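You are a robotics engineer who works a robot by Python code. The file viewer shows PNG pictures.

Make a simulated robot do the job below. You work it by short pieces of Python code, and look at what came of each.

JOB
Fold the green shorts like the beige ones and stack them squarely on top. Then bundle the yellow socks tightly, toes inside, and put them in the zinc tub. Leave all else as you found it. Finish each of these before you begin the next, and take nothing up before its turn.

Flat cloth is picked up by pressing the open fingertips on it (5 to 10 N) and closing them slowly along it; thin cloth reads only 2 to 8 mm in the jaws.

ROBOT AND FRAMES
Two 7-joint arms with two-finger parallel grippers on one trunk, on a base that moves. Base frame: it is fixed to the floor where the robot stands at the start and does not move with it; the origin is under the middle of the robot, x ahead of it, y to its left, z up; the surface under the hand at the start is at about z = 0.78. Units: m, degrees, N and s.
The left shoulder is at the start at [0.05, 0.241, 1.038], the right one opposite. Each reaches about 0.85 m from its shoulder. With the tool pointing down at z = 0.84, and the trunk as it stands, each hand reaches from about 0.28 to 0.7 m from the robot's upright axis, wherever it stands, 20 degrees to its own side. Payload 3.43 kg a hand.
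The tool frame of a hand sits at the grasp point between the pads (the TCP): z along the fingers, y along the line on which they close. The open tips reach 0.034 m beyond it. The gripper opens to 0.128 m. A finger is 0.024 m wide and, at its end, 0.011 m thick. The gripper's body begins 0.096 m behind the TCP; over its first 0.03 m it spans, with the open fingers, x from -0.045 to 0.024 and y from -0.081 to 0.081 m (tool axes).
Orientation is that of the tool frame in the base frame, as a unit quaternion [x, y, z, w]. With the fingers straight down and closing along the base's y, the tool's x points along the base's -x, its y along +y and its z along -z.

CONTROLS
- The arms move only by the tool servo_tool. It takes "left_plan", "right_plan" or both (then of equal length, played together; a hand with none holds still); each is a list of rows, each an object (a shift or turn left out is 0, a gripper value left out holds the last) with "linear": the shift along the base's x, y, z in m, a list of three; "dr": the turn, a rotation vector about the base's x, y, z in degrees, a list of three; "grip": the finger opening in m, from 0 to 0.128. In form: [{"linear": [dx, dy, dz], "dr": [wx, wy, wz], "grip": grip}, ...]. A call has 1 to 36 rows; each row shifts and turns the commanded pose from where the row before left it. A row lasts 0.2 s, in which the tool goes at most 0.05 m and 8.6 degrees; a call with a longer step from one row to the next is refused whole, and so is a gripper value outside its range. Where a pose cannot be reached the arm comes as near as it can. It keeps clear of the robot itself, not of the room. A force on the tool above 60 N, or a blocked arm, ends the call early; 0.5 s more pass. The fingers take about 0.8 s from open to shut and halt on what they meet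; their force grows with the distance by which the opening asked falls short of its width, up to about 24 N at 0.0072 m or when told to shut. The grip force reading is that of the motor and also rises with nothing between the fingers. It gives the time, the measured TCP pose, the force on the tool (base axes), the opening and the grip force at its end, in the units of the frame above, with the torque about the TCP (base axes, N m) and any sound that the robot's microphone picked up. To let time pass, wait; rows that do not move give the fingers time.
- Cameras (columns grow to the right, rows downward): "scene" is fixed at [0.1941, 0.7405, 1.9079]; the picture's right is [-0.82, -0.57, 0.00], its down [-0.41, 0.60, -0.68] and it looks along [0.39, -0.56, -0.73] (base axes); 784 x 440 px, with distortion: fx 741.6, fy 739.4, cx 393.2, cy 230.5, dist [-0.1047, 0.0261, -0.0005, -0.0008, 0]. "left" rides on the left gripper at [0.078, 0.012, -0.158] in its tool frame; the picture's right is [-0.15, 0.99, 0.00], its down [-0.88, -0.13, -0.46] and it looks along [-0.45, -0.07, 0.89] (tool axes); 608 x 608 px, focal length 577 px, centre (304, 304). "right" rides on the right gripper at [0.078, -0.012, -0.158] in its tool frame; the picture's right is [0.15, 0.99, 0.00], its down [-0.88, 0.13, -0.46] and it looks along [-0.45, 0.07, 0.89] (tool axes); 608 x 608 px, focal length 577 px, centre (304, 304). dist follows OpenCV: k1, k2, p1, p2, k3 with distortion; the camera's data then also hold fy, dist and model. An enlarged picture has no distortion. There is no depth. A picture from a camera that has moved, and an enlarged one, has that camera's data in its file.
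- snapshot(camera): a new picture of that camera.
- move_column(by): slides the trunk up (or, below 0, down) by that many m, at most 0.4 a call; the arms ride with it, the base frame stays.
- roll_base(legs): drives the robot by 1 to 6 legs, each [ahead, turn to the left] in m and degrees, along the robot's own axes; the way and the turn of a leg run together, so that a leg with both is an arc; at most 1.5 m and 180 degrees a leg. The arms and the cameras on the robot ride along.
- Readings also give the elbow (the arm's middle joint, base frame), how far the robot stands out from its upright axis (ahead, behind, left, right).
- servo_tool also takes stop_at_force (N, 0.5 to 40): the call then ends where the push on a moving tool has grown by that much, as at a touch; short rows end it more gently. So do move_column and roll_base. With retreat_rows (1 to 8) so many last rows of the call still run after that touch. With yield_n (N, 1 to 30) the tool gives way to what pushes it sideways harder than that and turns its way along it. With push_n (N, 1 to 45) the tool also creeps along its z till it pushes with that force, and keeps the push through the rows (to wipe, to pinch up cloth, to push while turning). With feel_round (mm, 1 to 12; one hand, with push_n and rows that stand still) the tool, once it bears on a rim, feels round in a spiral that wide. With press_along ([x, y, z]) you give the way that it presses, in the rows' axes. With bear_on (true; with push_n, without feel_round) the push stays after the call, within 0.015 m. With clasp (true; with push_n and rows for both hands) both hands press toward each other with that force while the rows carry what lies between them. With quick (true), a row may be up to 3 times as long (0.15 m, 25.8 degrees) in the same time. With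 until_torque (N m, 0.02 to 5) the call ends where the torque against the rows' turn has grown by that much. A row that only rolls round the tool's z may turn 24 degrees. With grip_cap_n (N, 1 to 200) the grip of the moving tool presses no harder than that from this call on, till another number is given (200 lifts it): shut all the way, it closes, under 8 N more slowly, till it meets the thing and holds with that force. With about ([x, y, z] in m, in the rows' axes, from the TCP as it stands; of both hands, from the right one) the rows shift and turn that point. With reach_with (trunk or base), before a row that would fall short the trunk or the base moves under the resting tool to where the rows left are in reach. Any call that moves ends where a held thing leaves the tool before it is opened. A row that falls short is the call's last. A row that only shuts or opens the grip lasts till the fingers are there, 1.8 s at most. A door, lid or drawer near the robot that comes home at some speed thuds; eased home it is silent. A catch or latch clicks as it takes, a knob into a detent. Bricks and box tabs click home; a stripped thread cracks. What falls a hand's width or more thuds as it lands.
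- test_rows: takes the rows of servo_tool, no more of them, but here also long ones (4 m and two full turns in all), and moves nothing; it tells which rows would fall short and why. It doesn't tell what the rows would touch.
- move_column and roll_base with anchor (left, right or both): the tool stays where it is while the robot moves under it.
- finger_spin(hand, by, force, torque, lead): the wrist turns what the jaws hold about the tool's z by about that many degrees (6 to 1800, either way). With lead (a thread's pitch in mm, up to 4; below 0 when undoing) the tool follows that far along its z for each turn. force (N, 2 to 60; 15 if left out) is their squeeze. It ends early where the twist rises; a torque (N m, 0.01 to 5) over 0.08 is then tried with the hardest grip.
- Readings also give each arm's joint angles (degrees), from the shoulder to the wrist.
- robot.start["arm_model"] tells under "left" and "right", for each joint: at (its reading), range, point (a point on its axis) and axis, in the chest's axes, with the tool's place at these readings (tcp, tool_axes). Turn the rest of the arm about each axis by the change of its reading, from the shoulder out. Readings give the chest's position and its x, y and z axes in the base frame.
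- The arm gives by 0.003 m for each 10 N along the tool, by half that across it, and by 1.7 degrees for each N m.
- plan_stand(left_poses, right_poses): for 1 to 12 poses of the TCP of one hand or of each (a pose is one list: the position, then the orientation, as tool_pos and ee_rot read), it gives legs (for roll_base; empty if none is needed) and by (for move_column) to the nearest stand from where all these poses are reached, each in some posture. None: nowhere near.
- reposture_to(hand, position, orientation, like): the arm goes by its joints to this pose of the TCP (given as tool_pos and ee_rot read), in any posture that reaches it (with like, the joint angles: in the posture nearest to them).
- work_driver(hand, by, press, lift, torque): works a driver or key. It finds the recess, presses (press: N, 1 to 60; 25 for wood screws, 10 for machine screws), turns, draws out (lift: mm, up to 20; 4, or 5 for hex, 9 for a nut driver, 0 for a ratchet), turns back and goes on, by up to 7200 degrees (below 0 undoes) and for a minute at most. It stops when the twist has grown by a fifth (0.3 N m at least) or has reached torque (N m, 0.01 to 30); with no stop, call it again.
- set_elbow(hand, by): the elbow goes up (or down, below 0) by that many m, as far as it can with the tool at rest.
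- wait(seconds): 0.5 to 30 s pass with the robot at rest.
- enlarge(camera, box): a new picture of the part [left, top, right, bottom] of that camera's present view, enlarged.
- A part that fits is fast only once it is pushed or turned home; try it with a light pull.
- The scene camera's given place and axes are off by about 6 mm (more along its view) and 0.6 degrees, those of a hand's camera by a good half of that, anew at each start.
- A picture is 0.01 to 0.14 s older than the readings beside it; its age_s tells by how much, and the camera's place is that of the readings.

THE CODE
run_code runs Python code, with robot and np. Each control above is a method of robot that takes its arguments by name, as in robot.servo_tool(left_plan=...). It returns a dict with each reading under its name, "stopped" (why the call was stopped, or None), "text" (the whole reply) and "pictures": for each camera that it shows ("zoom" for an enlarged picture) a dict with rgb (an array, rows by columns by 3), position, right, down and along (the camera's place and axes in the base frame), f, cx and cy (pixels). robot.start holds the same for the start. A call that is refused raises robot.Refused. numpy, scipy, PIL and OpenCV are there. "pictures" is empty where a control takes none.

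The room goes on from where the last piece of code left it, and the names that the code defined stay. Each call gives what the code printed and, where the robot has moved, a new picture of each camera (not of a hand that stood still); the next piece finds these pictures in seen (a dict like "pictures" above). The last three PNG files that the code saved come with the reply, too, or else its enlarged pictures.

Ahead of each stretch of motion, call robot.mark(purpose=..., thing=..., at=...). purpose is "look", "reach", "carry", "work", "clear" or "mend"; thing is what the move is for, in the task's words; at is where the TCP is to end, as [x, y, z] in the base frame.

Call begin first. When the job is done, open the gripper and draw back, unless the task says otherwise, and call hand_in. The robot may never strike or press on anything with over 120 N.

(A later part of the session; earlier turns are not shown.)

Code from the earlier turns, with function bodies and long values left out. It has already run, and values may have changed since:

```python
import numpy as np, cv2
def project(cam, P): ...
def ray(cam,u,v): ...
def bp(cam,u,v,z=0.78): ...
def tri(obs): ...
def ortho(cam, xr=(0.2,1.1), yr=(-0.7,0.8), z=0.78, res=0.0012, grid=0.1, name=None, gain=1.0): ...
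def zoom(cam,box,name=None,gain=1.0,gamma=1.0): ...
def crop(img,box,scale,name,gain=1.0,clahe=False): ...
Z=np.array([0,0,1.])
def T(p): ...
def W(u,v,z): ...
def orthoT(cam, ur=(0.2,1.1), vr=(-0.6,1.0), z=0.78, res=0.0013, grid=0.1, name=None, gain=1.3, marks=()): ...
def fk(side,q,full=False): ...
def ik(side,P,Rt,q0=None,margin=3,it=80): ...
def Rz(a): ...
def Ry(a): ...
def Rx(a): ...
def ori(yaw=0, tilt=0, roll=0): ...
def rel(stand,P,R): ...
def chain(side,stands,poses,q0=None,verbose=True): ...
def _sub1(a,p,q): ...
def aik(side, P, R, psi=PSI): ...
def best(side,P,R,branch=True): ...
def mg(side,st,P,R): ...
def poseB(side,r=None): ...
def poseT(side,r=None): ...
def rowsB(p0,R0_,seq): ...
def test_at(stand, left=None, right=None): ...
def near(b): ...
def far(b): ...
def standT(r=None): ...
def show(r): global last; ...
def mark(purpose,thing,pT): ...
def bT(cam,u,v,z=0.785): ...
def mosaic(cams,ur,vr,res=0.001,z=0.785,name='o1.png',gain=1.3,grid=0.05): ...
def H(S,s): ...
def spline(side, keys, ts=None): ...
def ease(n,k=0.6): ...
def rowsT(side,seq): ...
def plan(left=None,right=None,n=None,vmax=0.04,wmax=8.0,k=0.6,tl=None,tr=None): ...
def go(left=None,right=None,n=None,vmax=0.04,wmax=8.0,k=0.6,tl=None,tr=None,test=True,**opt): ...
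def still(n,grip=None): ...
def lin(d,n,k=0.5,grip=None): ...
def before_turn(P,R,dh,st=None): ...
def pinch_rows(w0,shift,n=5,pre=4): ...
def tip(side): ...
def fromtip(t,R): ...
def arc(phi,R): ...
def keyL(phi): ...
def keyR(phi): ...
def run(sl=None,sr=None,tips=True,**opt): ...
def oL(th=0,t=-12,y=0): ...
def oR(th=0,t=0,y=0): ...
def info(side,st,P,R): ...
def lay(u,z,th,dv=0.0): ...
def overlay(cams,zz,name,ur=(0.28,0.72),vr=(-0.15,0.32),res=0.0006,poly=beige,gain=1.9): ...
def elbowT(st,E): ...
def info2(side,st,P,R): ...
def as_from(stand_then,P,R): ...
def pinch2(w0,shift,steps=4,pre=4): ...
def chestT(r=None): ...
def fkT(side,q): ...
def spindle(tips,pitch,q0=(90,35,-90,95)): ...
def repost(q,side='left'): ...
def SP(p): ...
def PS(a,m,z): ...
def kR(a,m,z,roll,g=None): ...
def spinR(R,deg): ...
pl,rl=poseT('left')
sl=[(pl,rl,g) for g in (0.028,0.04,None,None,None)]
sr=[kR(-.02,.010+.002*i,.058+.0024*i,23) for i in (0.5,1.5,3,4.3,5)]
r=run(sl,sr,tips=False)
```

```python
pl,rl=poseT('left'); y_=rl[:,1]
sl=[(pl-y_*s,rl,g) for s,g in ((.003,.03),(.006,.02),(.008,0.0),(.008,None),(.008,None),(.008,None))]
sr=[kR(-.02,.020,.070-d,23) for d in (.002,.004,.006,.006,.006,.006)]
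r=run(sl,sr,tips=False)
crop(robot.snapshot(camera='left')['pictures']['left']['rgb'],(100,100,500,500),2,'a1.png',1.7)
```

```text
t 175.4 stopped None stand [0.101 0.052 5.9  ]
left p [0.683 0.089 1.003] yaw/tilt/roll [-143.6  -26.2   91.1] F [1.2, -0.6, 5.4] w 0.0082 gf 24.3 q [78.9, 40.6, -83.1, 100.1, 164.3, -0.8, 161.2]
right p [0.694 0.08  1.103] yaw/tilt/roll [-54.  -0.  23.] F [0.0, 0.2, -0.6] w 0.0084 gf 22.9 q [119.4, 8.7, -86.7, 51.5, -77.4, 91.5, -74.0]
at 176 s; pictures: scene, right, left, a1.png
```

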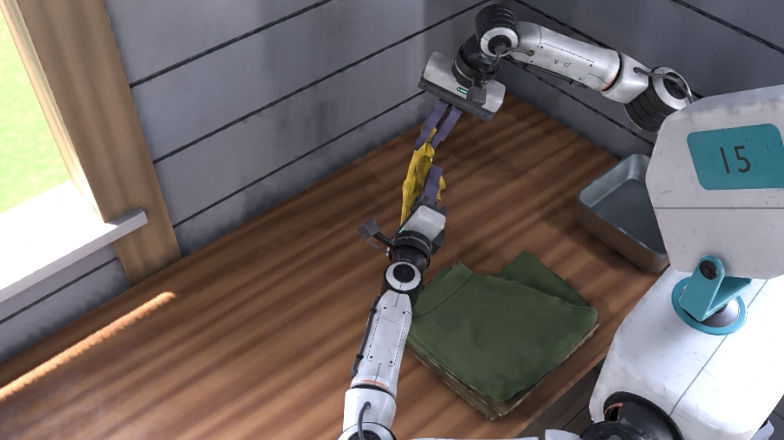

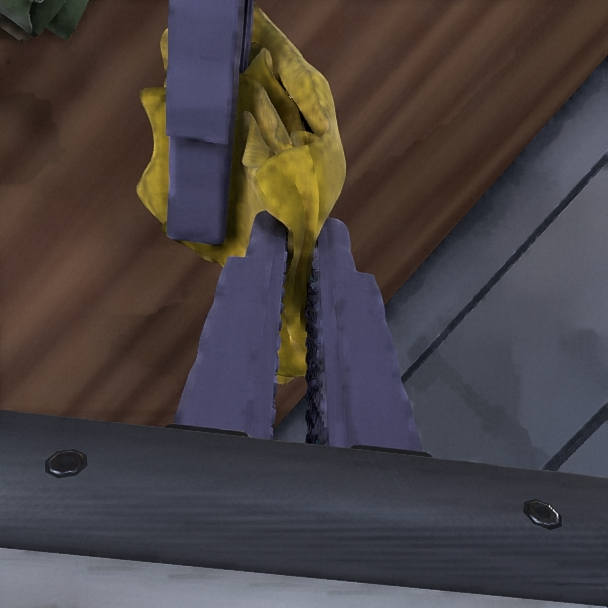

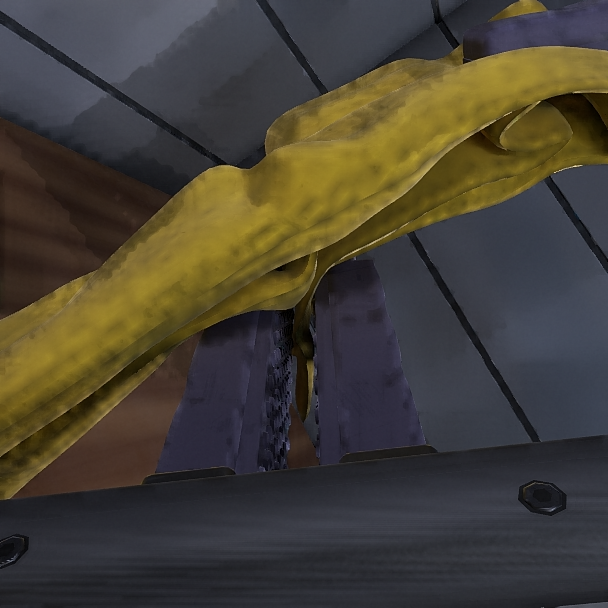

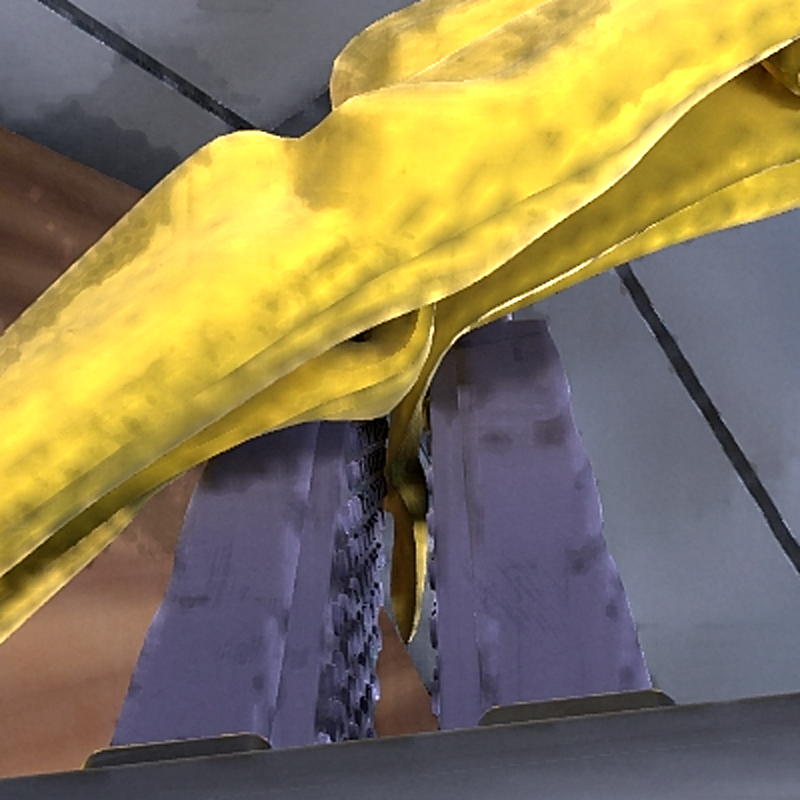

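```python
mark('clear','yellow socks',tuple(PS(0.015,-.02,.15)))
sr=[kR(-.02,.027,.058,23),kR(-.02,.034,.05,23),kR(-.02,.037,.046,23,0.024),kR(-.02,.037,.047,23,0.04),kR(-.02,.035,.054,23),kR(-.017,.028,.072,23),kR(-.01,.018,.095,22),kR(0,.008,.112,21),kR(.008,.002,.12,20)]
r=run(None,sr,tips=False)
crop(robot.snapshot(camera='left')['pictures']['left']['rgb'],(0,0,608,608),1.3,'a1.png',1.7)
za=zoom('scene',[345,130,505,280],'a2.png',1.5)
```

```text
t 178.6 stopped None stand [0.101 0.052 5.9  ]
left p [0.683 0.089 1.003] yaw/tilt/roll [-143.6  -26.1   91.1] F [1.3, -0.8, 3.8] w 0.0079 gf 23.8 q [78.9, 40.6, -83.1, 100.1, 164.4, -0.8, 161.2]
right p [0.697 0.048 1.161] yaw/tilt/roll [-54.3  -0.1  20.1] F [0.5, 1.1, 0.1] w 0.0403 gf 0.2 q [124.7, 1.0, -85.9, 28.7, -76.4, 102.1, -87.3]
at 179 s; pictures: scene, right, a1.png, a2.png
```

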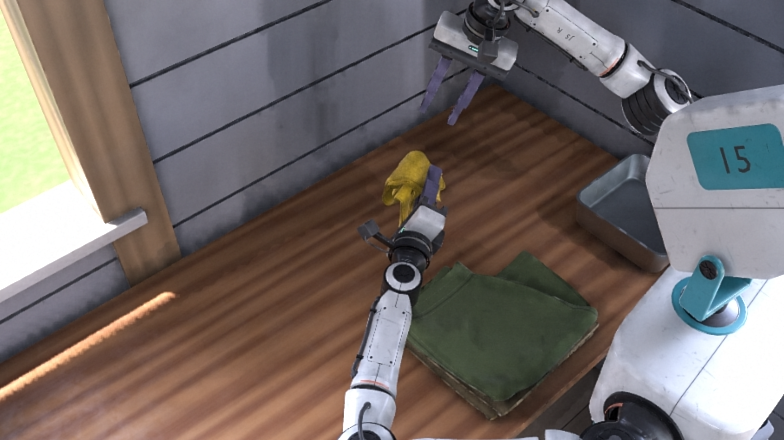

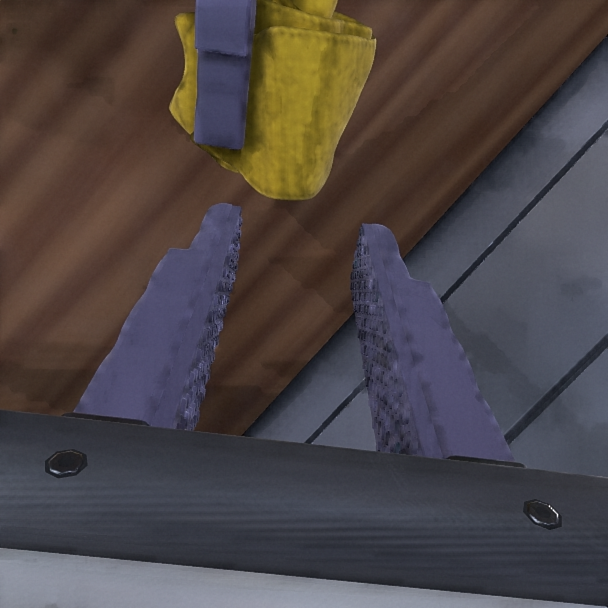

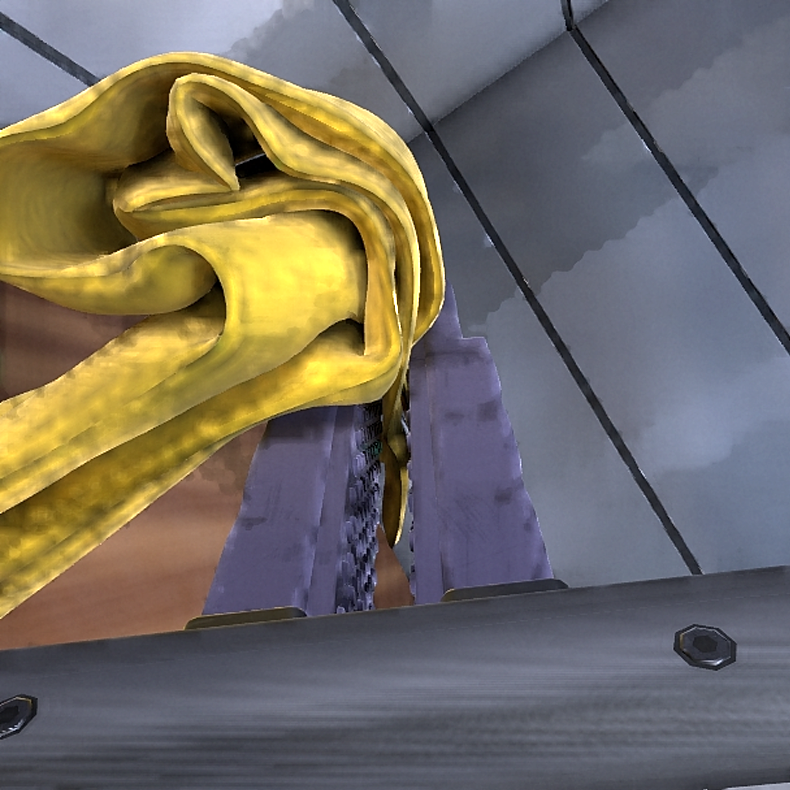

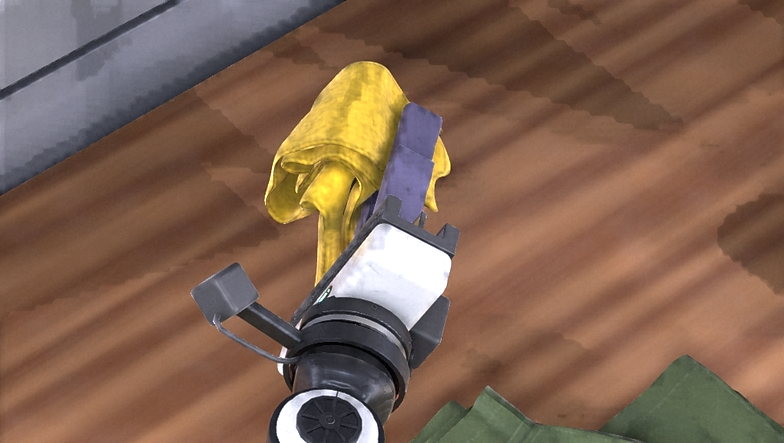

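```python
za=zoom('left',[230,240,390,400],'a1.png',3.0,0.8)
zr=zoom('right',[150,60,320,230],'a2.png',2.2)
zs2=zoom('scene',[380,140,460,215],'a3.png',1.6)
```

```text
at 179 s; pictures: a1.png, a2.png, a3.png
```

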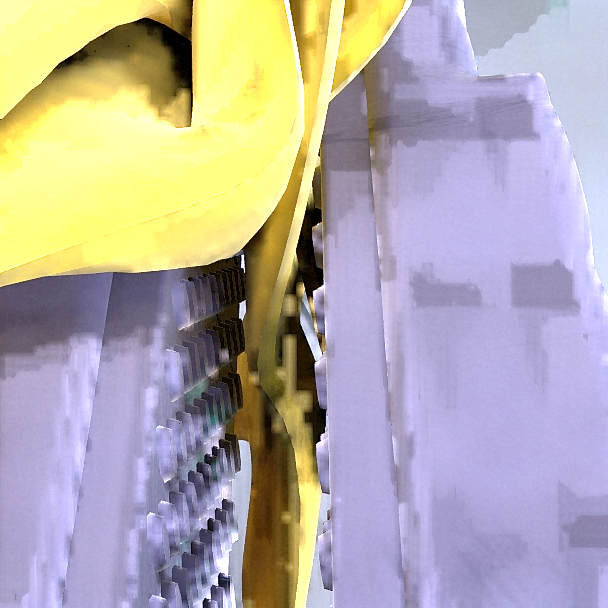

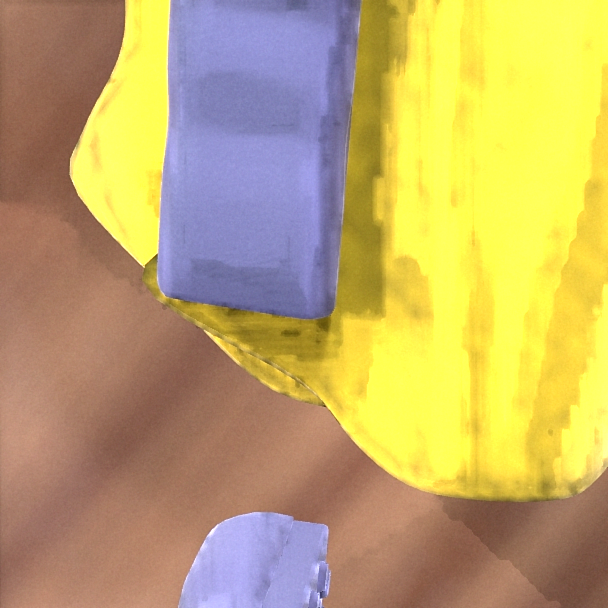

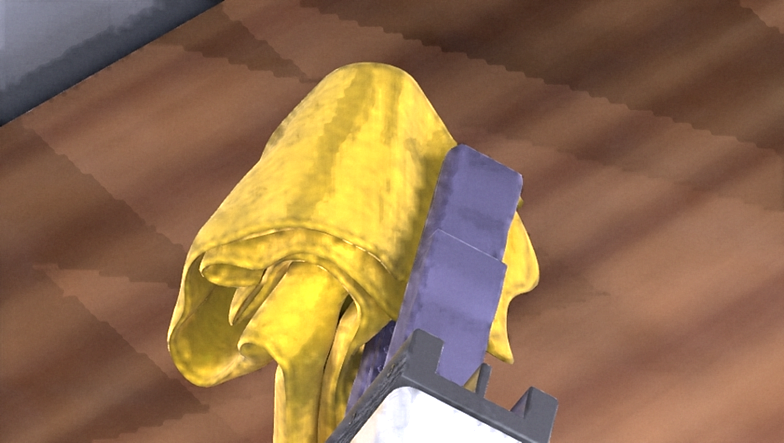

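```python
def rollOf(R):
    # angle of the slot's mouth from straight up, + = winding way
    a=R[:,2]; up=Z-a*a[2]; up/=np.linalg.norm(up); return np.degrees(np.arctan2(np.cross(up,R[:,0])@a,up@R[:,0]))
print('roll now',rollOf(poseT('left')[1]))
qU=np.array([*spindle(np.array([.695,.06,1.15]),1.0),161,0,169]); p,R,pts=fkT('left',qU); print(qU,rollOf(R),R[:,2],pts[3])
mark('work','yellow socks',tuple(p))
r=go(right=[kR(-.01,-.13,.09,22,0.07)],vmax=0.04)
r=repost(qU); print('roll',rollOf(poseT('left')[1]))
za=zoom('scene',[330,60,530,280],'a2.png',1.5)
```

```text
roll now -63.901707498257274
[ 112.596   39.855 -100.707  100.113  161.       0.     169.   ] -42.3802699842157 [ 0.6   -0.8    0.018] [0.338 0.504 1.134]
rows 5
t 180.7 stopped None stand [0.101 0.052 6.   ]
left p [0.683 0.089 1.003] yaw/tilt/roll [-143.6  -26.1   91.1] F [2.8, -0.1, 4.8] w 0.0079 gf 24.5 q [79.2, 40.7, -83.3, 100.1, 164.5, -0.8, 161.3]
right p [ 0.579 -0.014  1.13 ] yaw/tilt/roll [-54.3   0.4  21.8] F [0.0, 0.4, 0.1] w 0.0703 gf 0.0 q [126.5, 32.1, -82.1, 86.8, -70.3, 98.6, -59.3]
t 182.5 stopped None stand [0.101 0.052 5.9  ]
left p [0.675 0.087 1.149] yaw/tilt/roll [-142.1  -47.6   91.2] F [1.3, 0.7, 2.6] w 0.0079 gf 24.1 q [112.9, 39.8, -101.0, 100.0, 165.1, -0.1, 165.2]
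right p [ 0.579 -0.014  1.129] yaw/tilt/roll [-54.1   0.4  21.6] F [1.3, 0.0, -0.8] w 0.0703 gf 0.0 q [126.3, 32.0, -82.1, 86.8, -70.2, 98.6, -59.3]
roll -42.3578732416428
at 183 s; pictures: scene, right, left, a2.png
```

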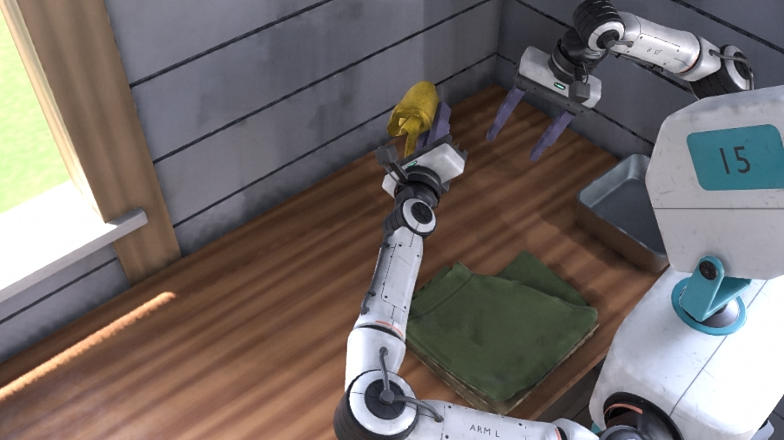

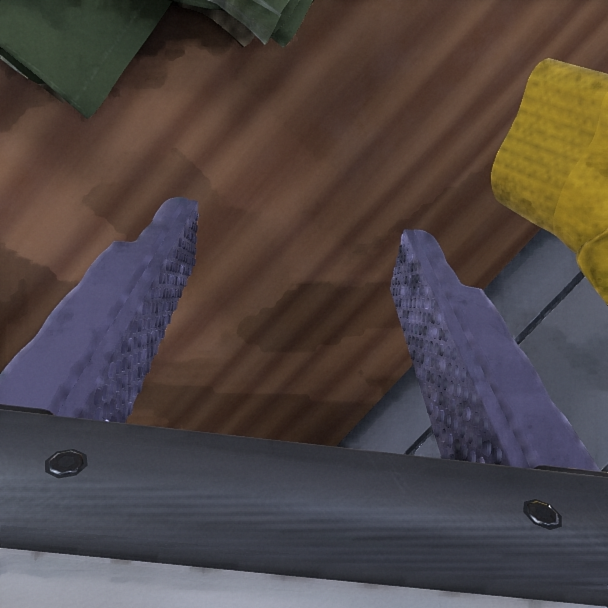

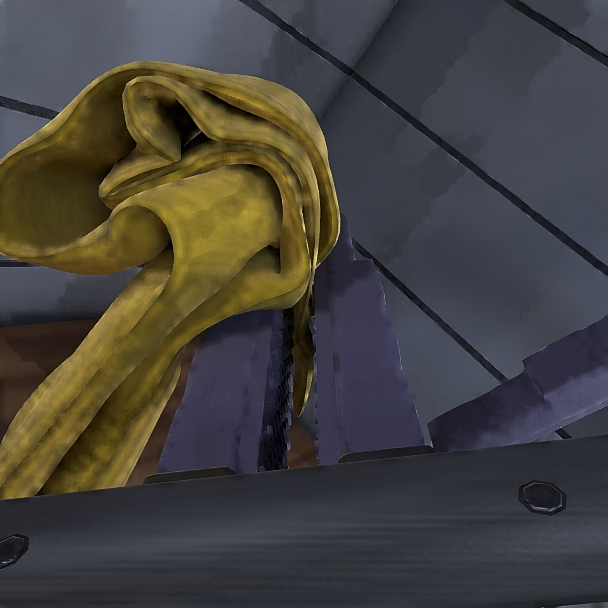

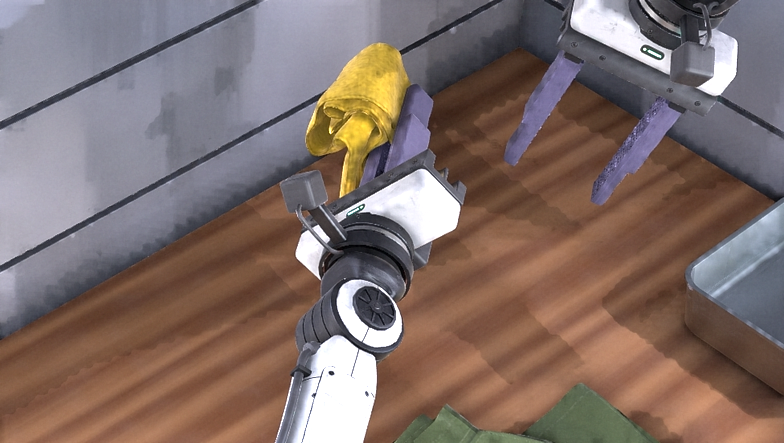

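```python
S19=dict(seen)
pS,RS=poseT('left'); tipS=pS+0.034*RS[:,2]; aS=RS[:,2].copy(); aS[2]=0; aS/=np.linalg.norm(aS); mS=np.cross(Z,aS); yawS=np.degrees(np.arctan2(aS[1],aS[0])); print(tipS,yawS)
for px in ((543,59),(493,185),(578,257),(607,300)):
    print(px,[SP(bT(S19['right'],*px,zz)) for zz in (0.95,0.98,1.01)])
st0=standT()
for yw,t in ((-90,-60),(-90,-50),(-80,-60)):
    R=ori(yw,t); print(yw,t,R[:,2],info2('right',st0,fromtip(PS(-.02,.015,-.125),R),R),info2('right',st0,fromtip(PS(-.02,.025,-.175),R),R))
```

```text
[0.695 0.06  1.149] -53.03944795530972
(543, 59) [array([-0.076,  0.095, -0.199]), array([-0.078,  0.067, -0.169]), array([-0.079,  0.039, -0.139])]
(493, 185) [array([ 0.009,  0.084, -0.199]), array([-0.   ,  0.058, -0.169]), array([-0.01 ,  0.031, -0.139])]
(578, 257) [array([ 0.069,  0.195, -0.199]), array([ 0.054,  0.158, -0.169]), array([ 0.039,  0.121, -0.139])]
(607, 300) [array([ 0.114,  0.253, -0.199]), array([ 0.095,  0.21 , -0.169]), array([ 0.076,  0.168, -0.139])]
-90 -60 [-0.     0.866 -0.5  ] (48, array([106.,  30., -96.,  58., -27.,  67., -64.]), array([ 0.45, -0.31,  1.11]), np.float64(-0.313)) (51, array([100.,  30., -96.,  58., -29.,  63., -68.]), array([ 0.45, -0.31,  1.09]), np.float64(-0.31))
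-90 -50 [-0.     0.766 -0.643] (42, array([ 112.,   25., -101.,   53.,  -32.,   72.,  -59.]), array([ 0.45, -0.29,  1.14]), np.float64(-0.287)) (46, array([ 106.,   25., -101.,   55.,  -33.,   68.,  -62.]), array([ 0.46, -0.29,  1.12]), np.float64(-0.287))
-80 -60 [-0.15   0.853 -0.5  ] (34, array([ 109.,   20., -112.,   40.,   -9.,   81.,  -79.]), array([ 0.46, -0.26,  1.13]), np.float64(-0.268)) (36, array([ 102.,   20., -106.,   40.,  -15.,   78.,  -82.]), array([ 0.47, -0.26,  1.1 ]), np.float64(-0.265))
at 183 s; pictures: none, as the robot has not moved
```

```python
mark('mend','yellow socks',(0.696,0.085,1.06))
Rc=ori(-90,-60)
r=go(right=[(fromtip([.66,.0,1.055],ori(-75,-32,8)),ori(-75,-32,8),0.07),(fromtip([.697,.045,1.045],Rc),Rc,0.07)],vmax=0.03)
```

```text
rows 12
t 185.8 stopped None stand [0.101 0.052 5.9  ]
left p [0.675 0.087 1.148] yaw/tilt/roll [-142.2  -47.5   91.3] F [2.4, 0.8, 3.8] w 0.0079 gf 23.8 q [112.7, 39.8, -100.9, 100.1, 165.1, 0.0, 165.1]
right p [0.698 0.016 1.062] yaw/tilt/roll [-90.1 -60.    0.1] F [-1.2, -1.3, -1.2] w 0.0703 gf 0.1 q [95.7, 35.5, -71.8, 62.2, -46.9, 75.6, -54.6]
at 186 s; pictures: scene, right
```

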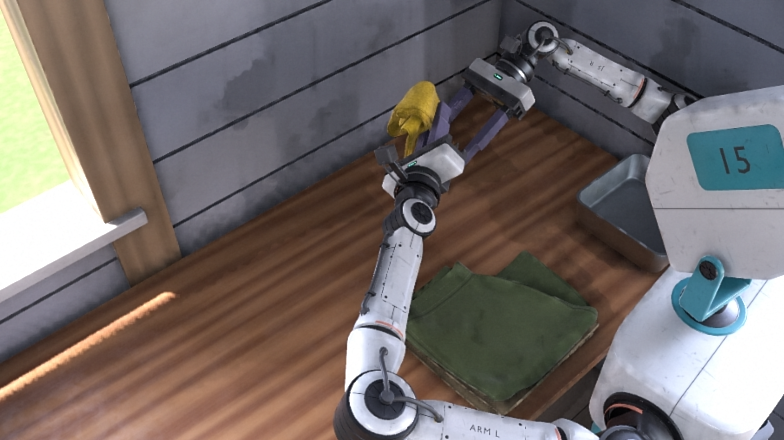

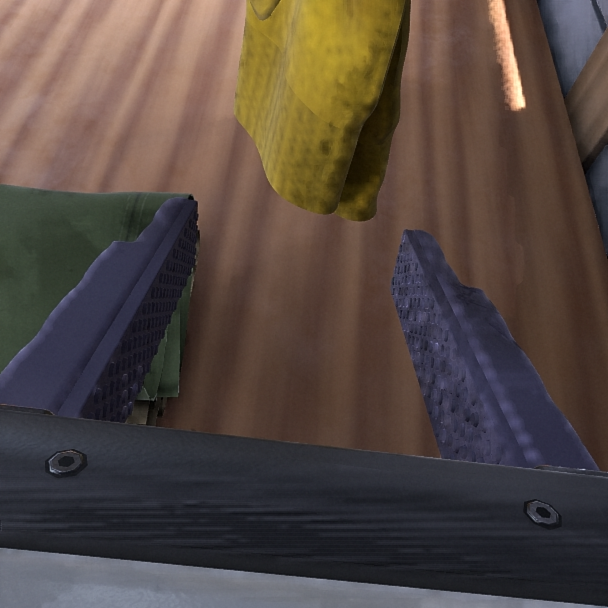

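```python
S20=dict(seen)
for o in ([(S19['right'],543,60),(S20['right'],236,115)],[(S19['right'],495,188),(S20['right'],325,213)],[(S19['right'],578,257),(S20['right'],352,160)]):
    p,e=tri(o); print(T(p),SP(T(p)),e)
print(tip('right'))
```

```text
[0.663 0.135 1.029] [-0.079  0.02  -0.12 ] [array([-3. ,  0.1]), array([ 1.7, -2.7])]
[0.706 0.084 1.024] [-0.012  0.023 -0.125] [array([ 4.3, -0.1]), array([-3.2,  4.2])]
[0.712 0.069 1.082] [ 0.003  0.019 -0.068] [array([-18.8,  -1.1]), array([ 13.7, -22.3])]
[0.698 0.044 1.046]
at 186 s; pictures: none, as the robot has not moved
```

```python
r=go(right=[(fromtip([.699,.106,1.056],Rc),Rc,0.06)],vmax=0.025)
r=robot.servo_tool(right_plan=[{'linear':[0,0,0],'grip':0.03},{'linear':[0,0,0],'grip':0.0}]); show(r)
r=robot.servo_tool(left_plan=[{'linear':[0,0,0],'grip':0.0}],grip_cap_n=2); show(r)
```

```text
rows 4
t 187.6 stopped None stand [0.101 0.052 5.9  ]
left p [0.675 0.087 1.148] yaw/tilt/roll [-142.2  -47.5   91.3] F [1.8, 1.1, 4.5] w 0.0079 gf 24.4 q [112.8, 39.8, -100.9, 100.1, 165.1, -0.1, 165.2]
right p [0.698 0.079 1.072] yaw/tilt/roll [-90.2 -59.8  -0.1] F [-1.7, -2.3, -0.9] w 0.0602 gf 0.0 q [98.3, 27.7, -74.3, 59.2, -47.5, 71.5, -51.5]
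t 189.5 stopped None stand [0.101 0.052 5.9  ]
left p [0.675 0.087 1.148] yaw/tilt/roll [-142.2  -47.5   91.3] F [1.8, 1.1, 4.2] w 0.0079 gf 23.9 q [112.7, 39.8, -100.9, 100.1, 165.1, 0.0, 165.2]
right p [0.698 0.079 1.072] yaw/tilt/roll [-90.2 -59.8  -0.1] F [-1.5, -2.3, -0.7] w 0.0048 gf 23.7 q [98.3, 27.8, -74.3, 59.3, -47.5, 71.5, -51.5]
t 190.5 stopped None stand [0.101 0.052 5.9  ]
left p [0.675 0.087 1.148] yaw/tilt/roll [-142.2  -47.3   91.3] F [1.2, 0.6, 3.4] w 0.0106 gf 3.2 q [112.8, 39.8, -100.9, 100.0, 165.0, -0.1, 165.3]
right p [0.698 0.079 1.072] yaw/tilt/roll [-90.2 -59.8  -0.1] F [-1.5, -2.3, -0.8] w 0.0048 gf 23.6 q [98.3, 27.8, -74.3, 59.3, -47.5, 71.5, -51.5]
at 191 s; pictures: scene, right
```

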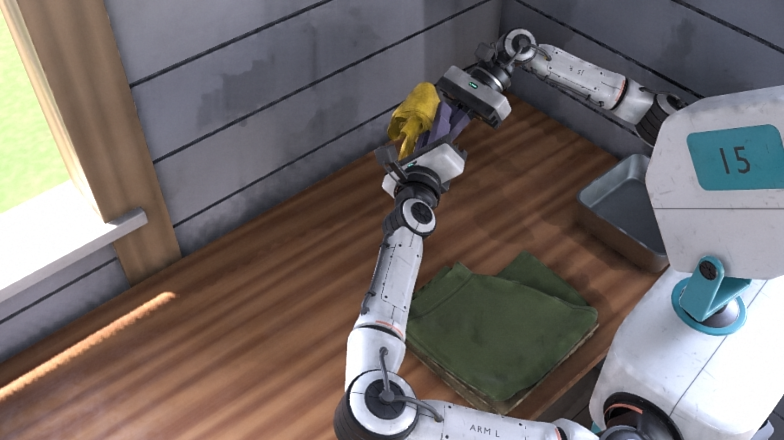

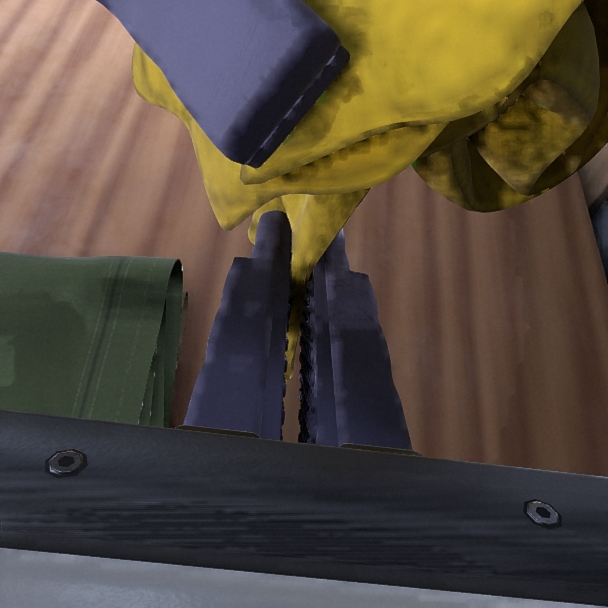

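```python
r=robot.servo_tool(right_plan=lin((0.006,0.0,-0.035),6),stop_at_force=12); show(r)
crop(robot.snapshot(camera='left')['pictures']['left']['rgb'],(0,0,608,608),1.3,'a1.png',1.7)
```

```text
t 194.7 stopped None stand [0.101 0.052 6.   ]
left p [0.674 0.088 1.148] yaw/tilt/roll [-142.5  -47.6   91.1] F [1.8, 0.7, -1.4] w 0.0132 gf 2.5 q [112.8, 40.0, -100.9, 100.0, 164.9, -0.4, 165.2]
right p [0.705 0.078 1.041] yaw/tilt/roll [-89.8 -60.4   0.4] F [-0.9, -2.9, 5.2] w 0.0048 gf 24.2 q [94.6, 28.5, -74.1, 60.3, -48.0, 69.3, -54.3]
at 195 s; pictures: scene, right, a1.png
```

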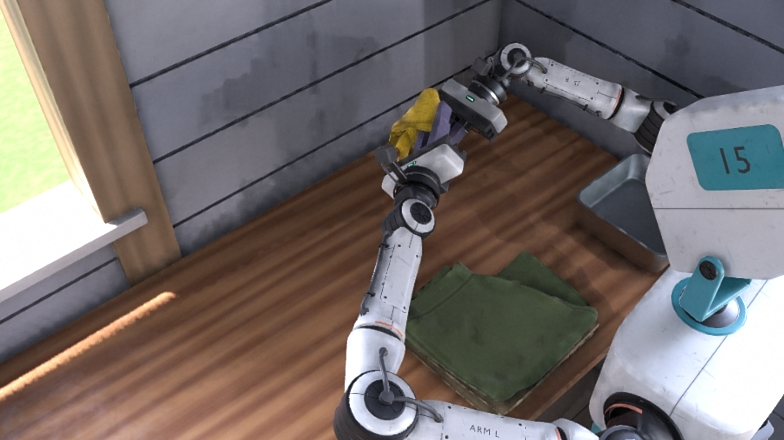

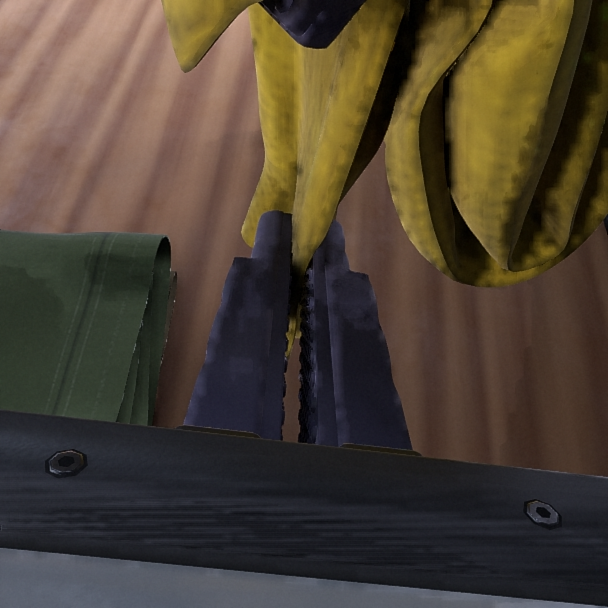

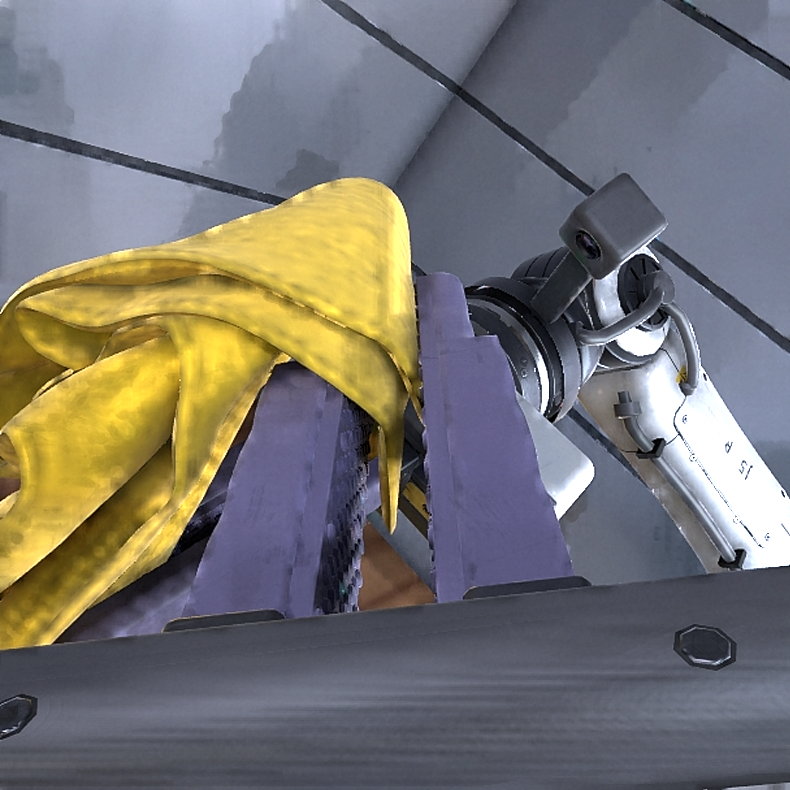

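```python
za=zoom('left',[200,220,400,420],'a1.png',2.2,0.9)
zr=zoom('right',[130,0,450,240],'a2.png',2.0)
zs2=zoom('scene',[380,75,470,165],'a3.png',1.6)
```

```text
at 198 s; pictures: a1.png, a2.png, a3.png
```

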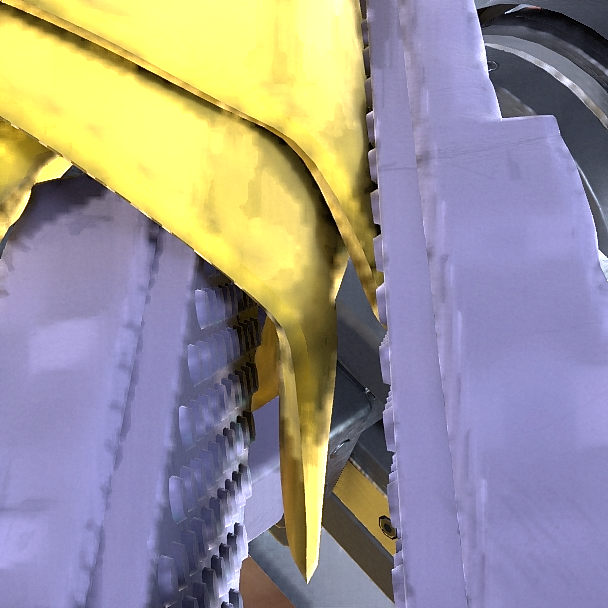

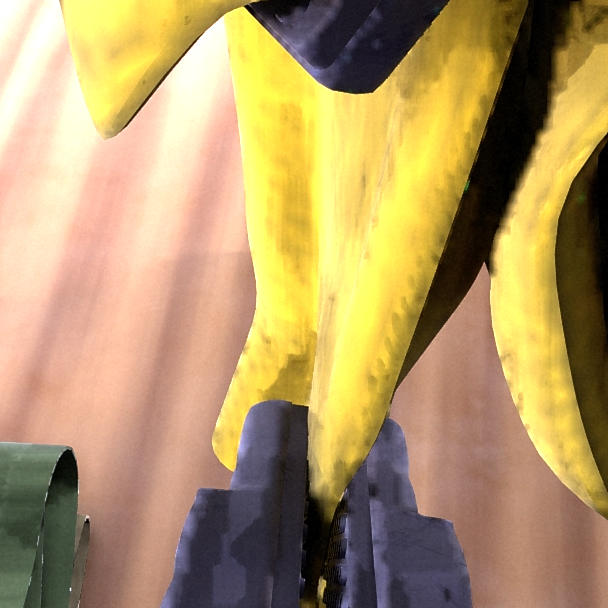

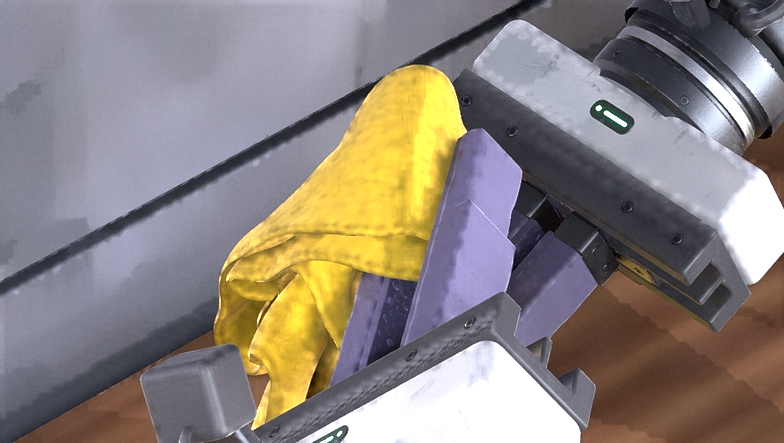

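```python
r=robot.servo_tool(right_plan=lin((0.008,0.006,-0.013),4),stop_at_force=10); show(r)
crop(robot.snapshot(camera='left')['pictures']['left']['rgb'],(0,0,608,608),1.3,'a1.png',1.7)
```

```text
t 201.5 stopped stopped in row 4 (left hand): the held thing left the tool; the commanded pose is now the measured one stand [0.101 0.052 5.9  ]
left p [0.675 0.088 1.148] yaw/tilt/roll [-141.9  -47.8   91.6] F [1.8, -0.2, 4.5] w 0.0065 gf 0.5 q [112.2, 39.9, -100.4, 100.0, 164.7, -0.1, 164.9]
right p [0.713 0.085 1.023] yaw/tilt/roll [-90.  -59.9   0.1] F [-1.2, -0.3, -0.2] w 0.0048 gf 23.8 q [93.2, 26.7, -74.4, 57.7, -48.5, 69.2, -56.1]
at 202 s; pictures: scene, right, left, a1.png
```

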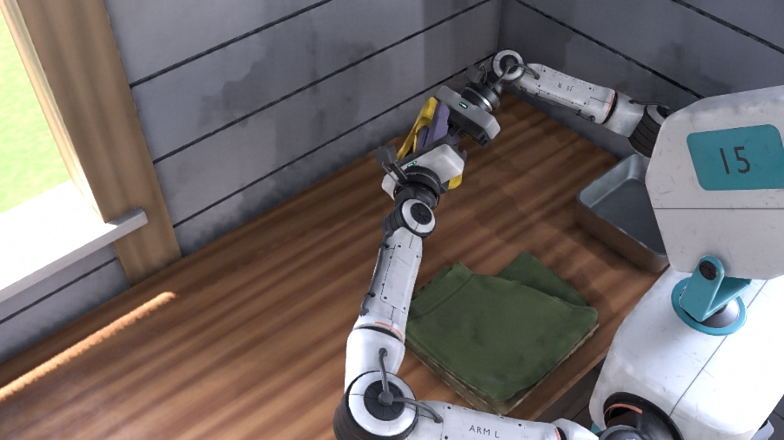

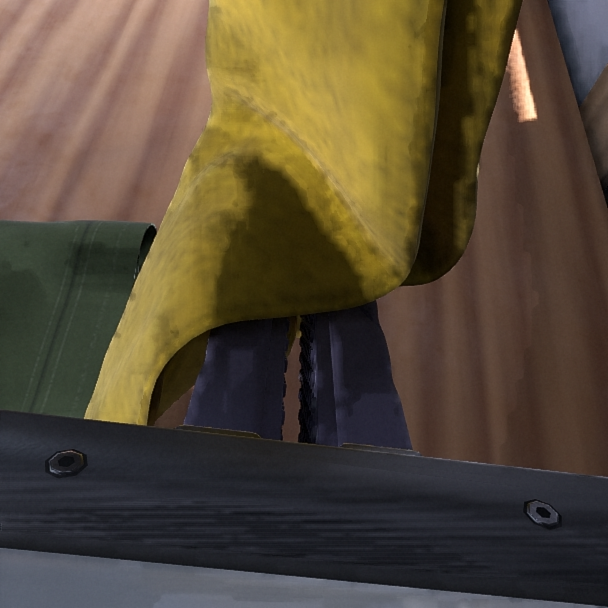

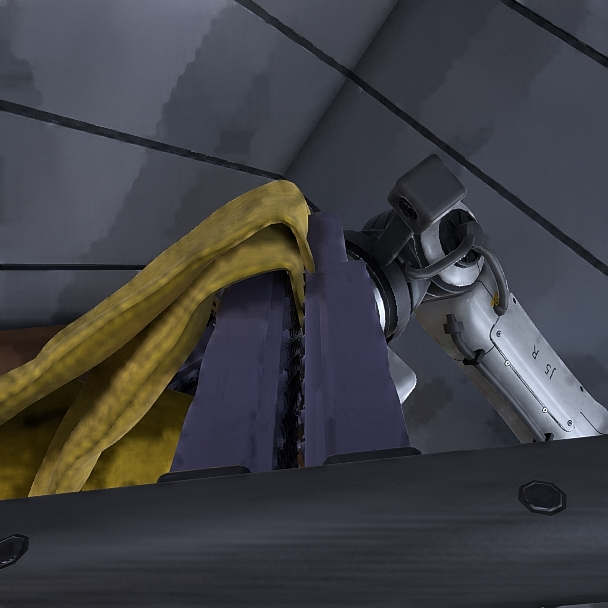

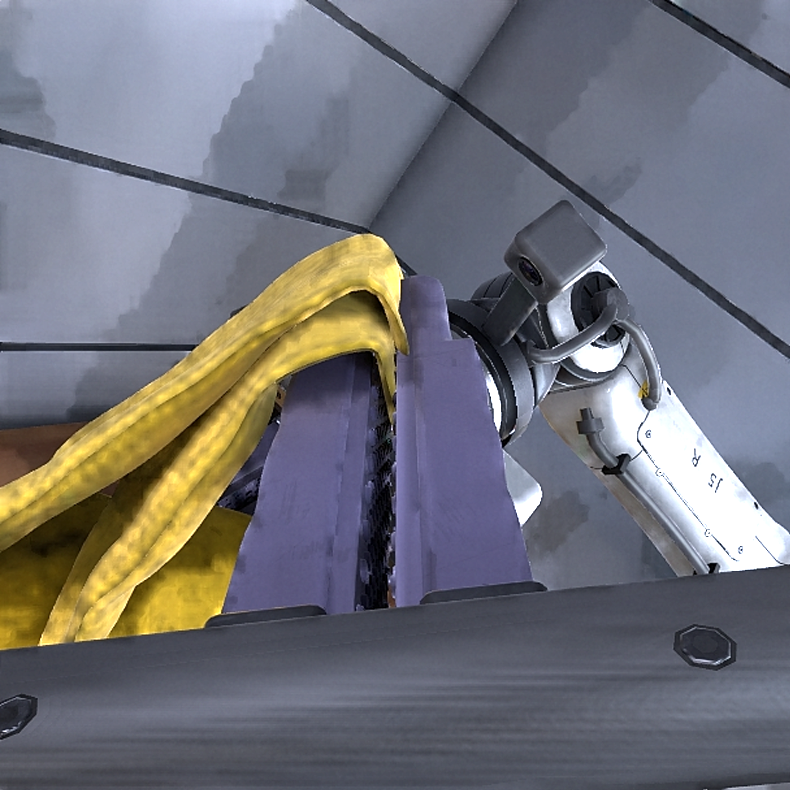

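```python
mark('work','yellow socks',poseT('left')[0])
r=robot.servo_tool(left_plan=[{'linear':[0,0,0],'grip':0.0}],grip_cap_n=200)
show(r)
print(r['text'][:1500])
```

```text
t 202.9 stopped None stand [0.101 0.052 5.9  ]
left p [0.675 0.088 1.148] yaw/tilt/roll [-141.9  -47.8   91.6] F [1.8, -0.2, 4.6] w 0.0034 gf 23.8 q [112.2, 39.9, -100.4, 100.0, 164.6, -0.1, 164.9]
right p [0.713 0.085 1.023] yaw/tilt/roll [-89.9 -60.    0.2] F [-1.2, -0.3, -0.1] w 0.0048 gf 23.8 q [93.2, 26.7, -74.4, 57.7, -48.5, 69.2, -56.1]
t: 202.9
left_tool_pos: [0.6756, -0.0841, 1.1484]
left_ee_rot: [0.683, -0.154, 0.41, 0.584]
left_force: [1.8, -0.2, 4.6]
left_mean force: [1.82, -0.19, 4.6]
left_wrist_torque: [1.09, 0.69, -0.19]
left_width: 0.0034
left_finger_force: 23.8
left_joint angles: [112.2, 39.9, -100.4, 100.0, 164.6, -0.1, 164.9]
left_elbow: [0.454, 0.404, 1.131]
right_tool_pos: [0.7114, -0.0967, 1.0233]
right_ee_rot: [0.685, 0.53, 0.396, -0.305]
right_force: [-1.2, -0.3, -0.1]
right_mean force: [-1.18, -0.23, -0.14]
right_wrist_torque: [-0.18, -0.13, -0.23]
right_width: 0.0048
right_finger_force: 23.8
right_joint angles: [93.2, 26.7, -74.4, 57.7, -48.5, 69.2, -56.1]
right_elbow: [0.384, -0.383, 1.062]
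left joints allow a turn about the tool's z of: [360.0, 0.0]
trunk travel left (down, up): [-0.211, 0.19]
robot x, y, heading: [0.1108, 0.0254, -8.6]
stands out: [0.67, 0.28, 0.49, 0.43]
chest position: [0.1087, 0.0275, 1.0402]
chest axes: [[0.9881, -0.1539, 0.0], [0.1539, 0.9881, 0.0], [0.0, 0.0, 1.0]]
at 203 s; pictures: scene
```

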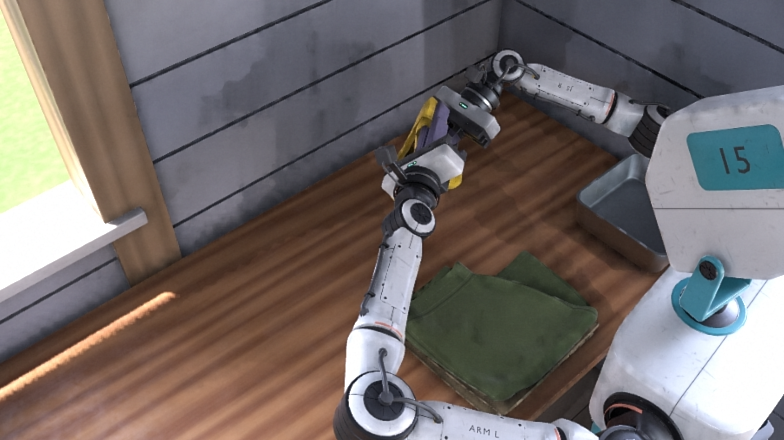

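```python
from PIL import Image
sl_=robot.snapshot(camera='left')['pictures']['left']; sr_=robot.snapshot(camera='right')['pictures']['right']
Image.fromarray(sl_['rgb']).resize((912,912)).save('l.png')
Image.fromarray(sr_['rgb']).resize((912,912)).save('r.png')
zoom('scene',[350,70,510,200],'s.png')
```

```text
at 203 s; pictures: l.png, r.png, s.png
```

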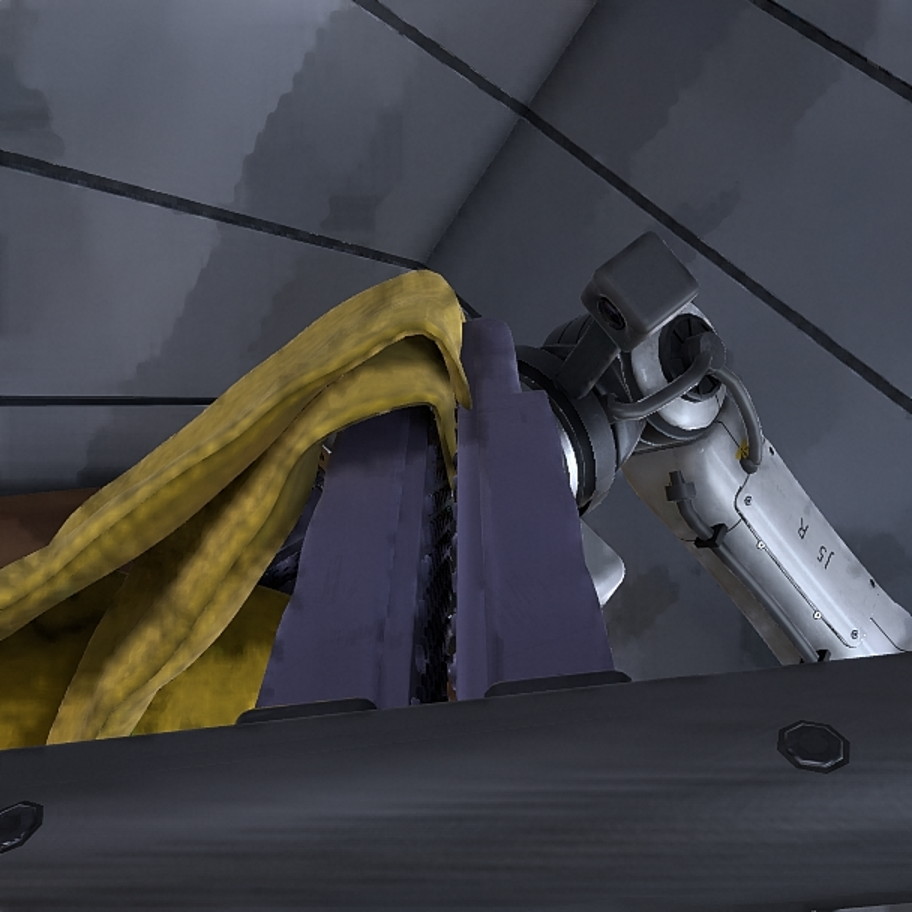

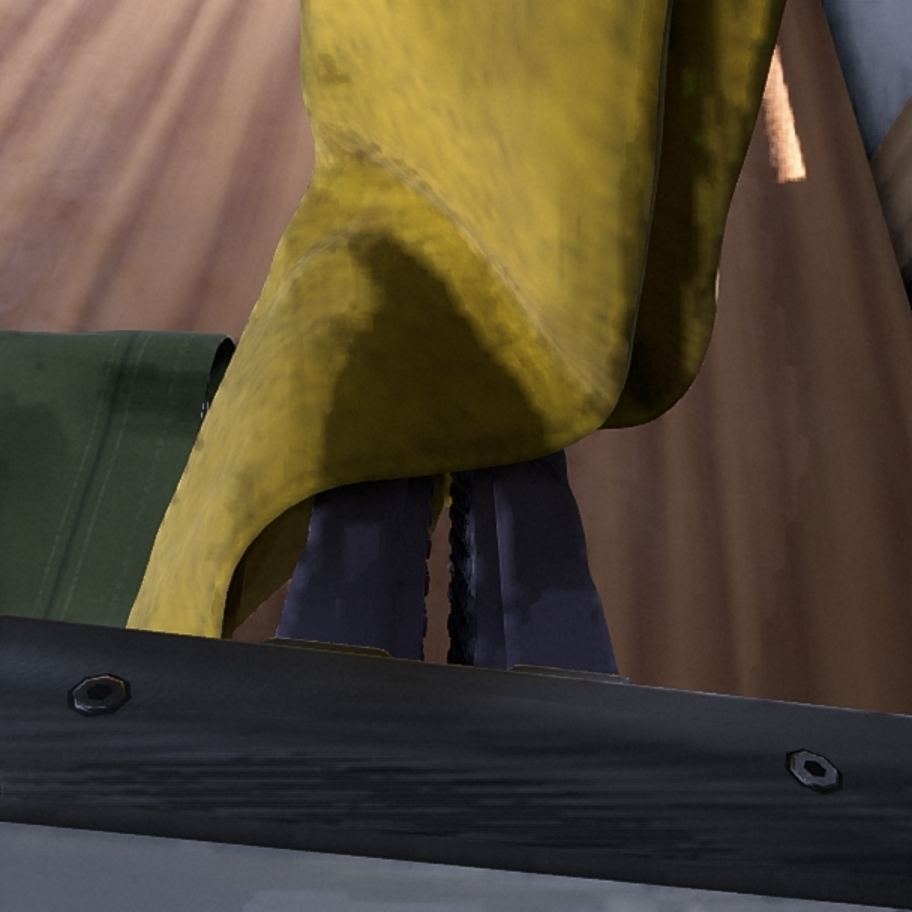

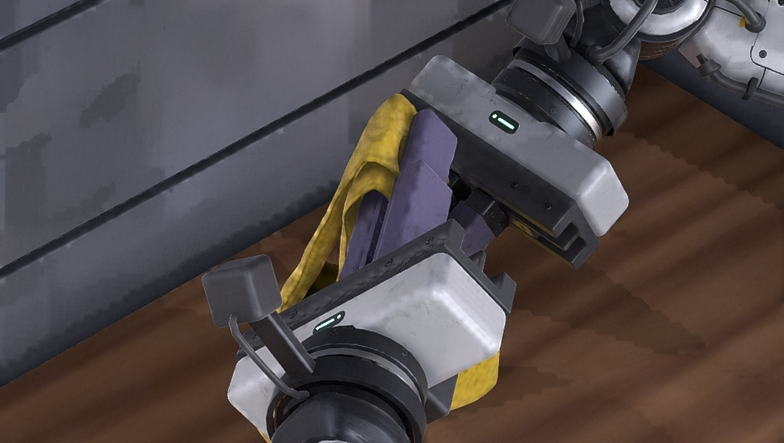

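```python
zoom('left',[210,160,390,340],'l.png',gain=1.5)
zoom('scene',[385,85,465,165],'s.png',gain=1.2)
print(poseT('left'),poseT('right'), tip('left'), tip('right'))
print(SP(tip('left')),SP(tip('right')),SP(poseT('right')[0]))
```

```text
(array([0.675, 0.088, 1.148]), array([[ 0.529, -0.6  ,  0.6  ],
       [ 0.414, -0.434, -0.8  ],
       [ 0.74 ,  0.672,  0.019]])) (array([0.713, 0.085, 1.023]), array([[-0.001,  1.   ,  0.003],
       [ 0.5  , -0.002,  0.866],
       [ 0.866,  0.002, -0.5  ]])) [0.694 0.062 1.149] [0.713 0.112 1.007]
[-0.002  0.001 -0.   ] [-0.031  0.046 -0.142] [-0.009  0.029 -0.126]
at 203 s; pictures: l.png, s.png
```

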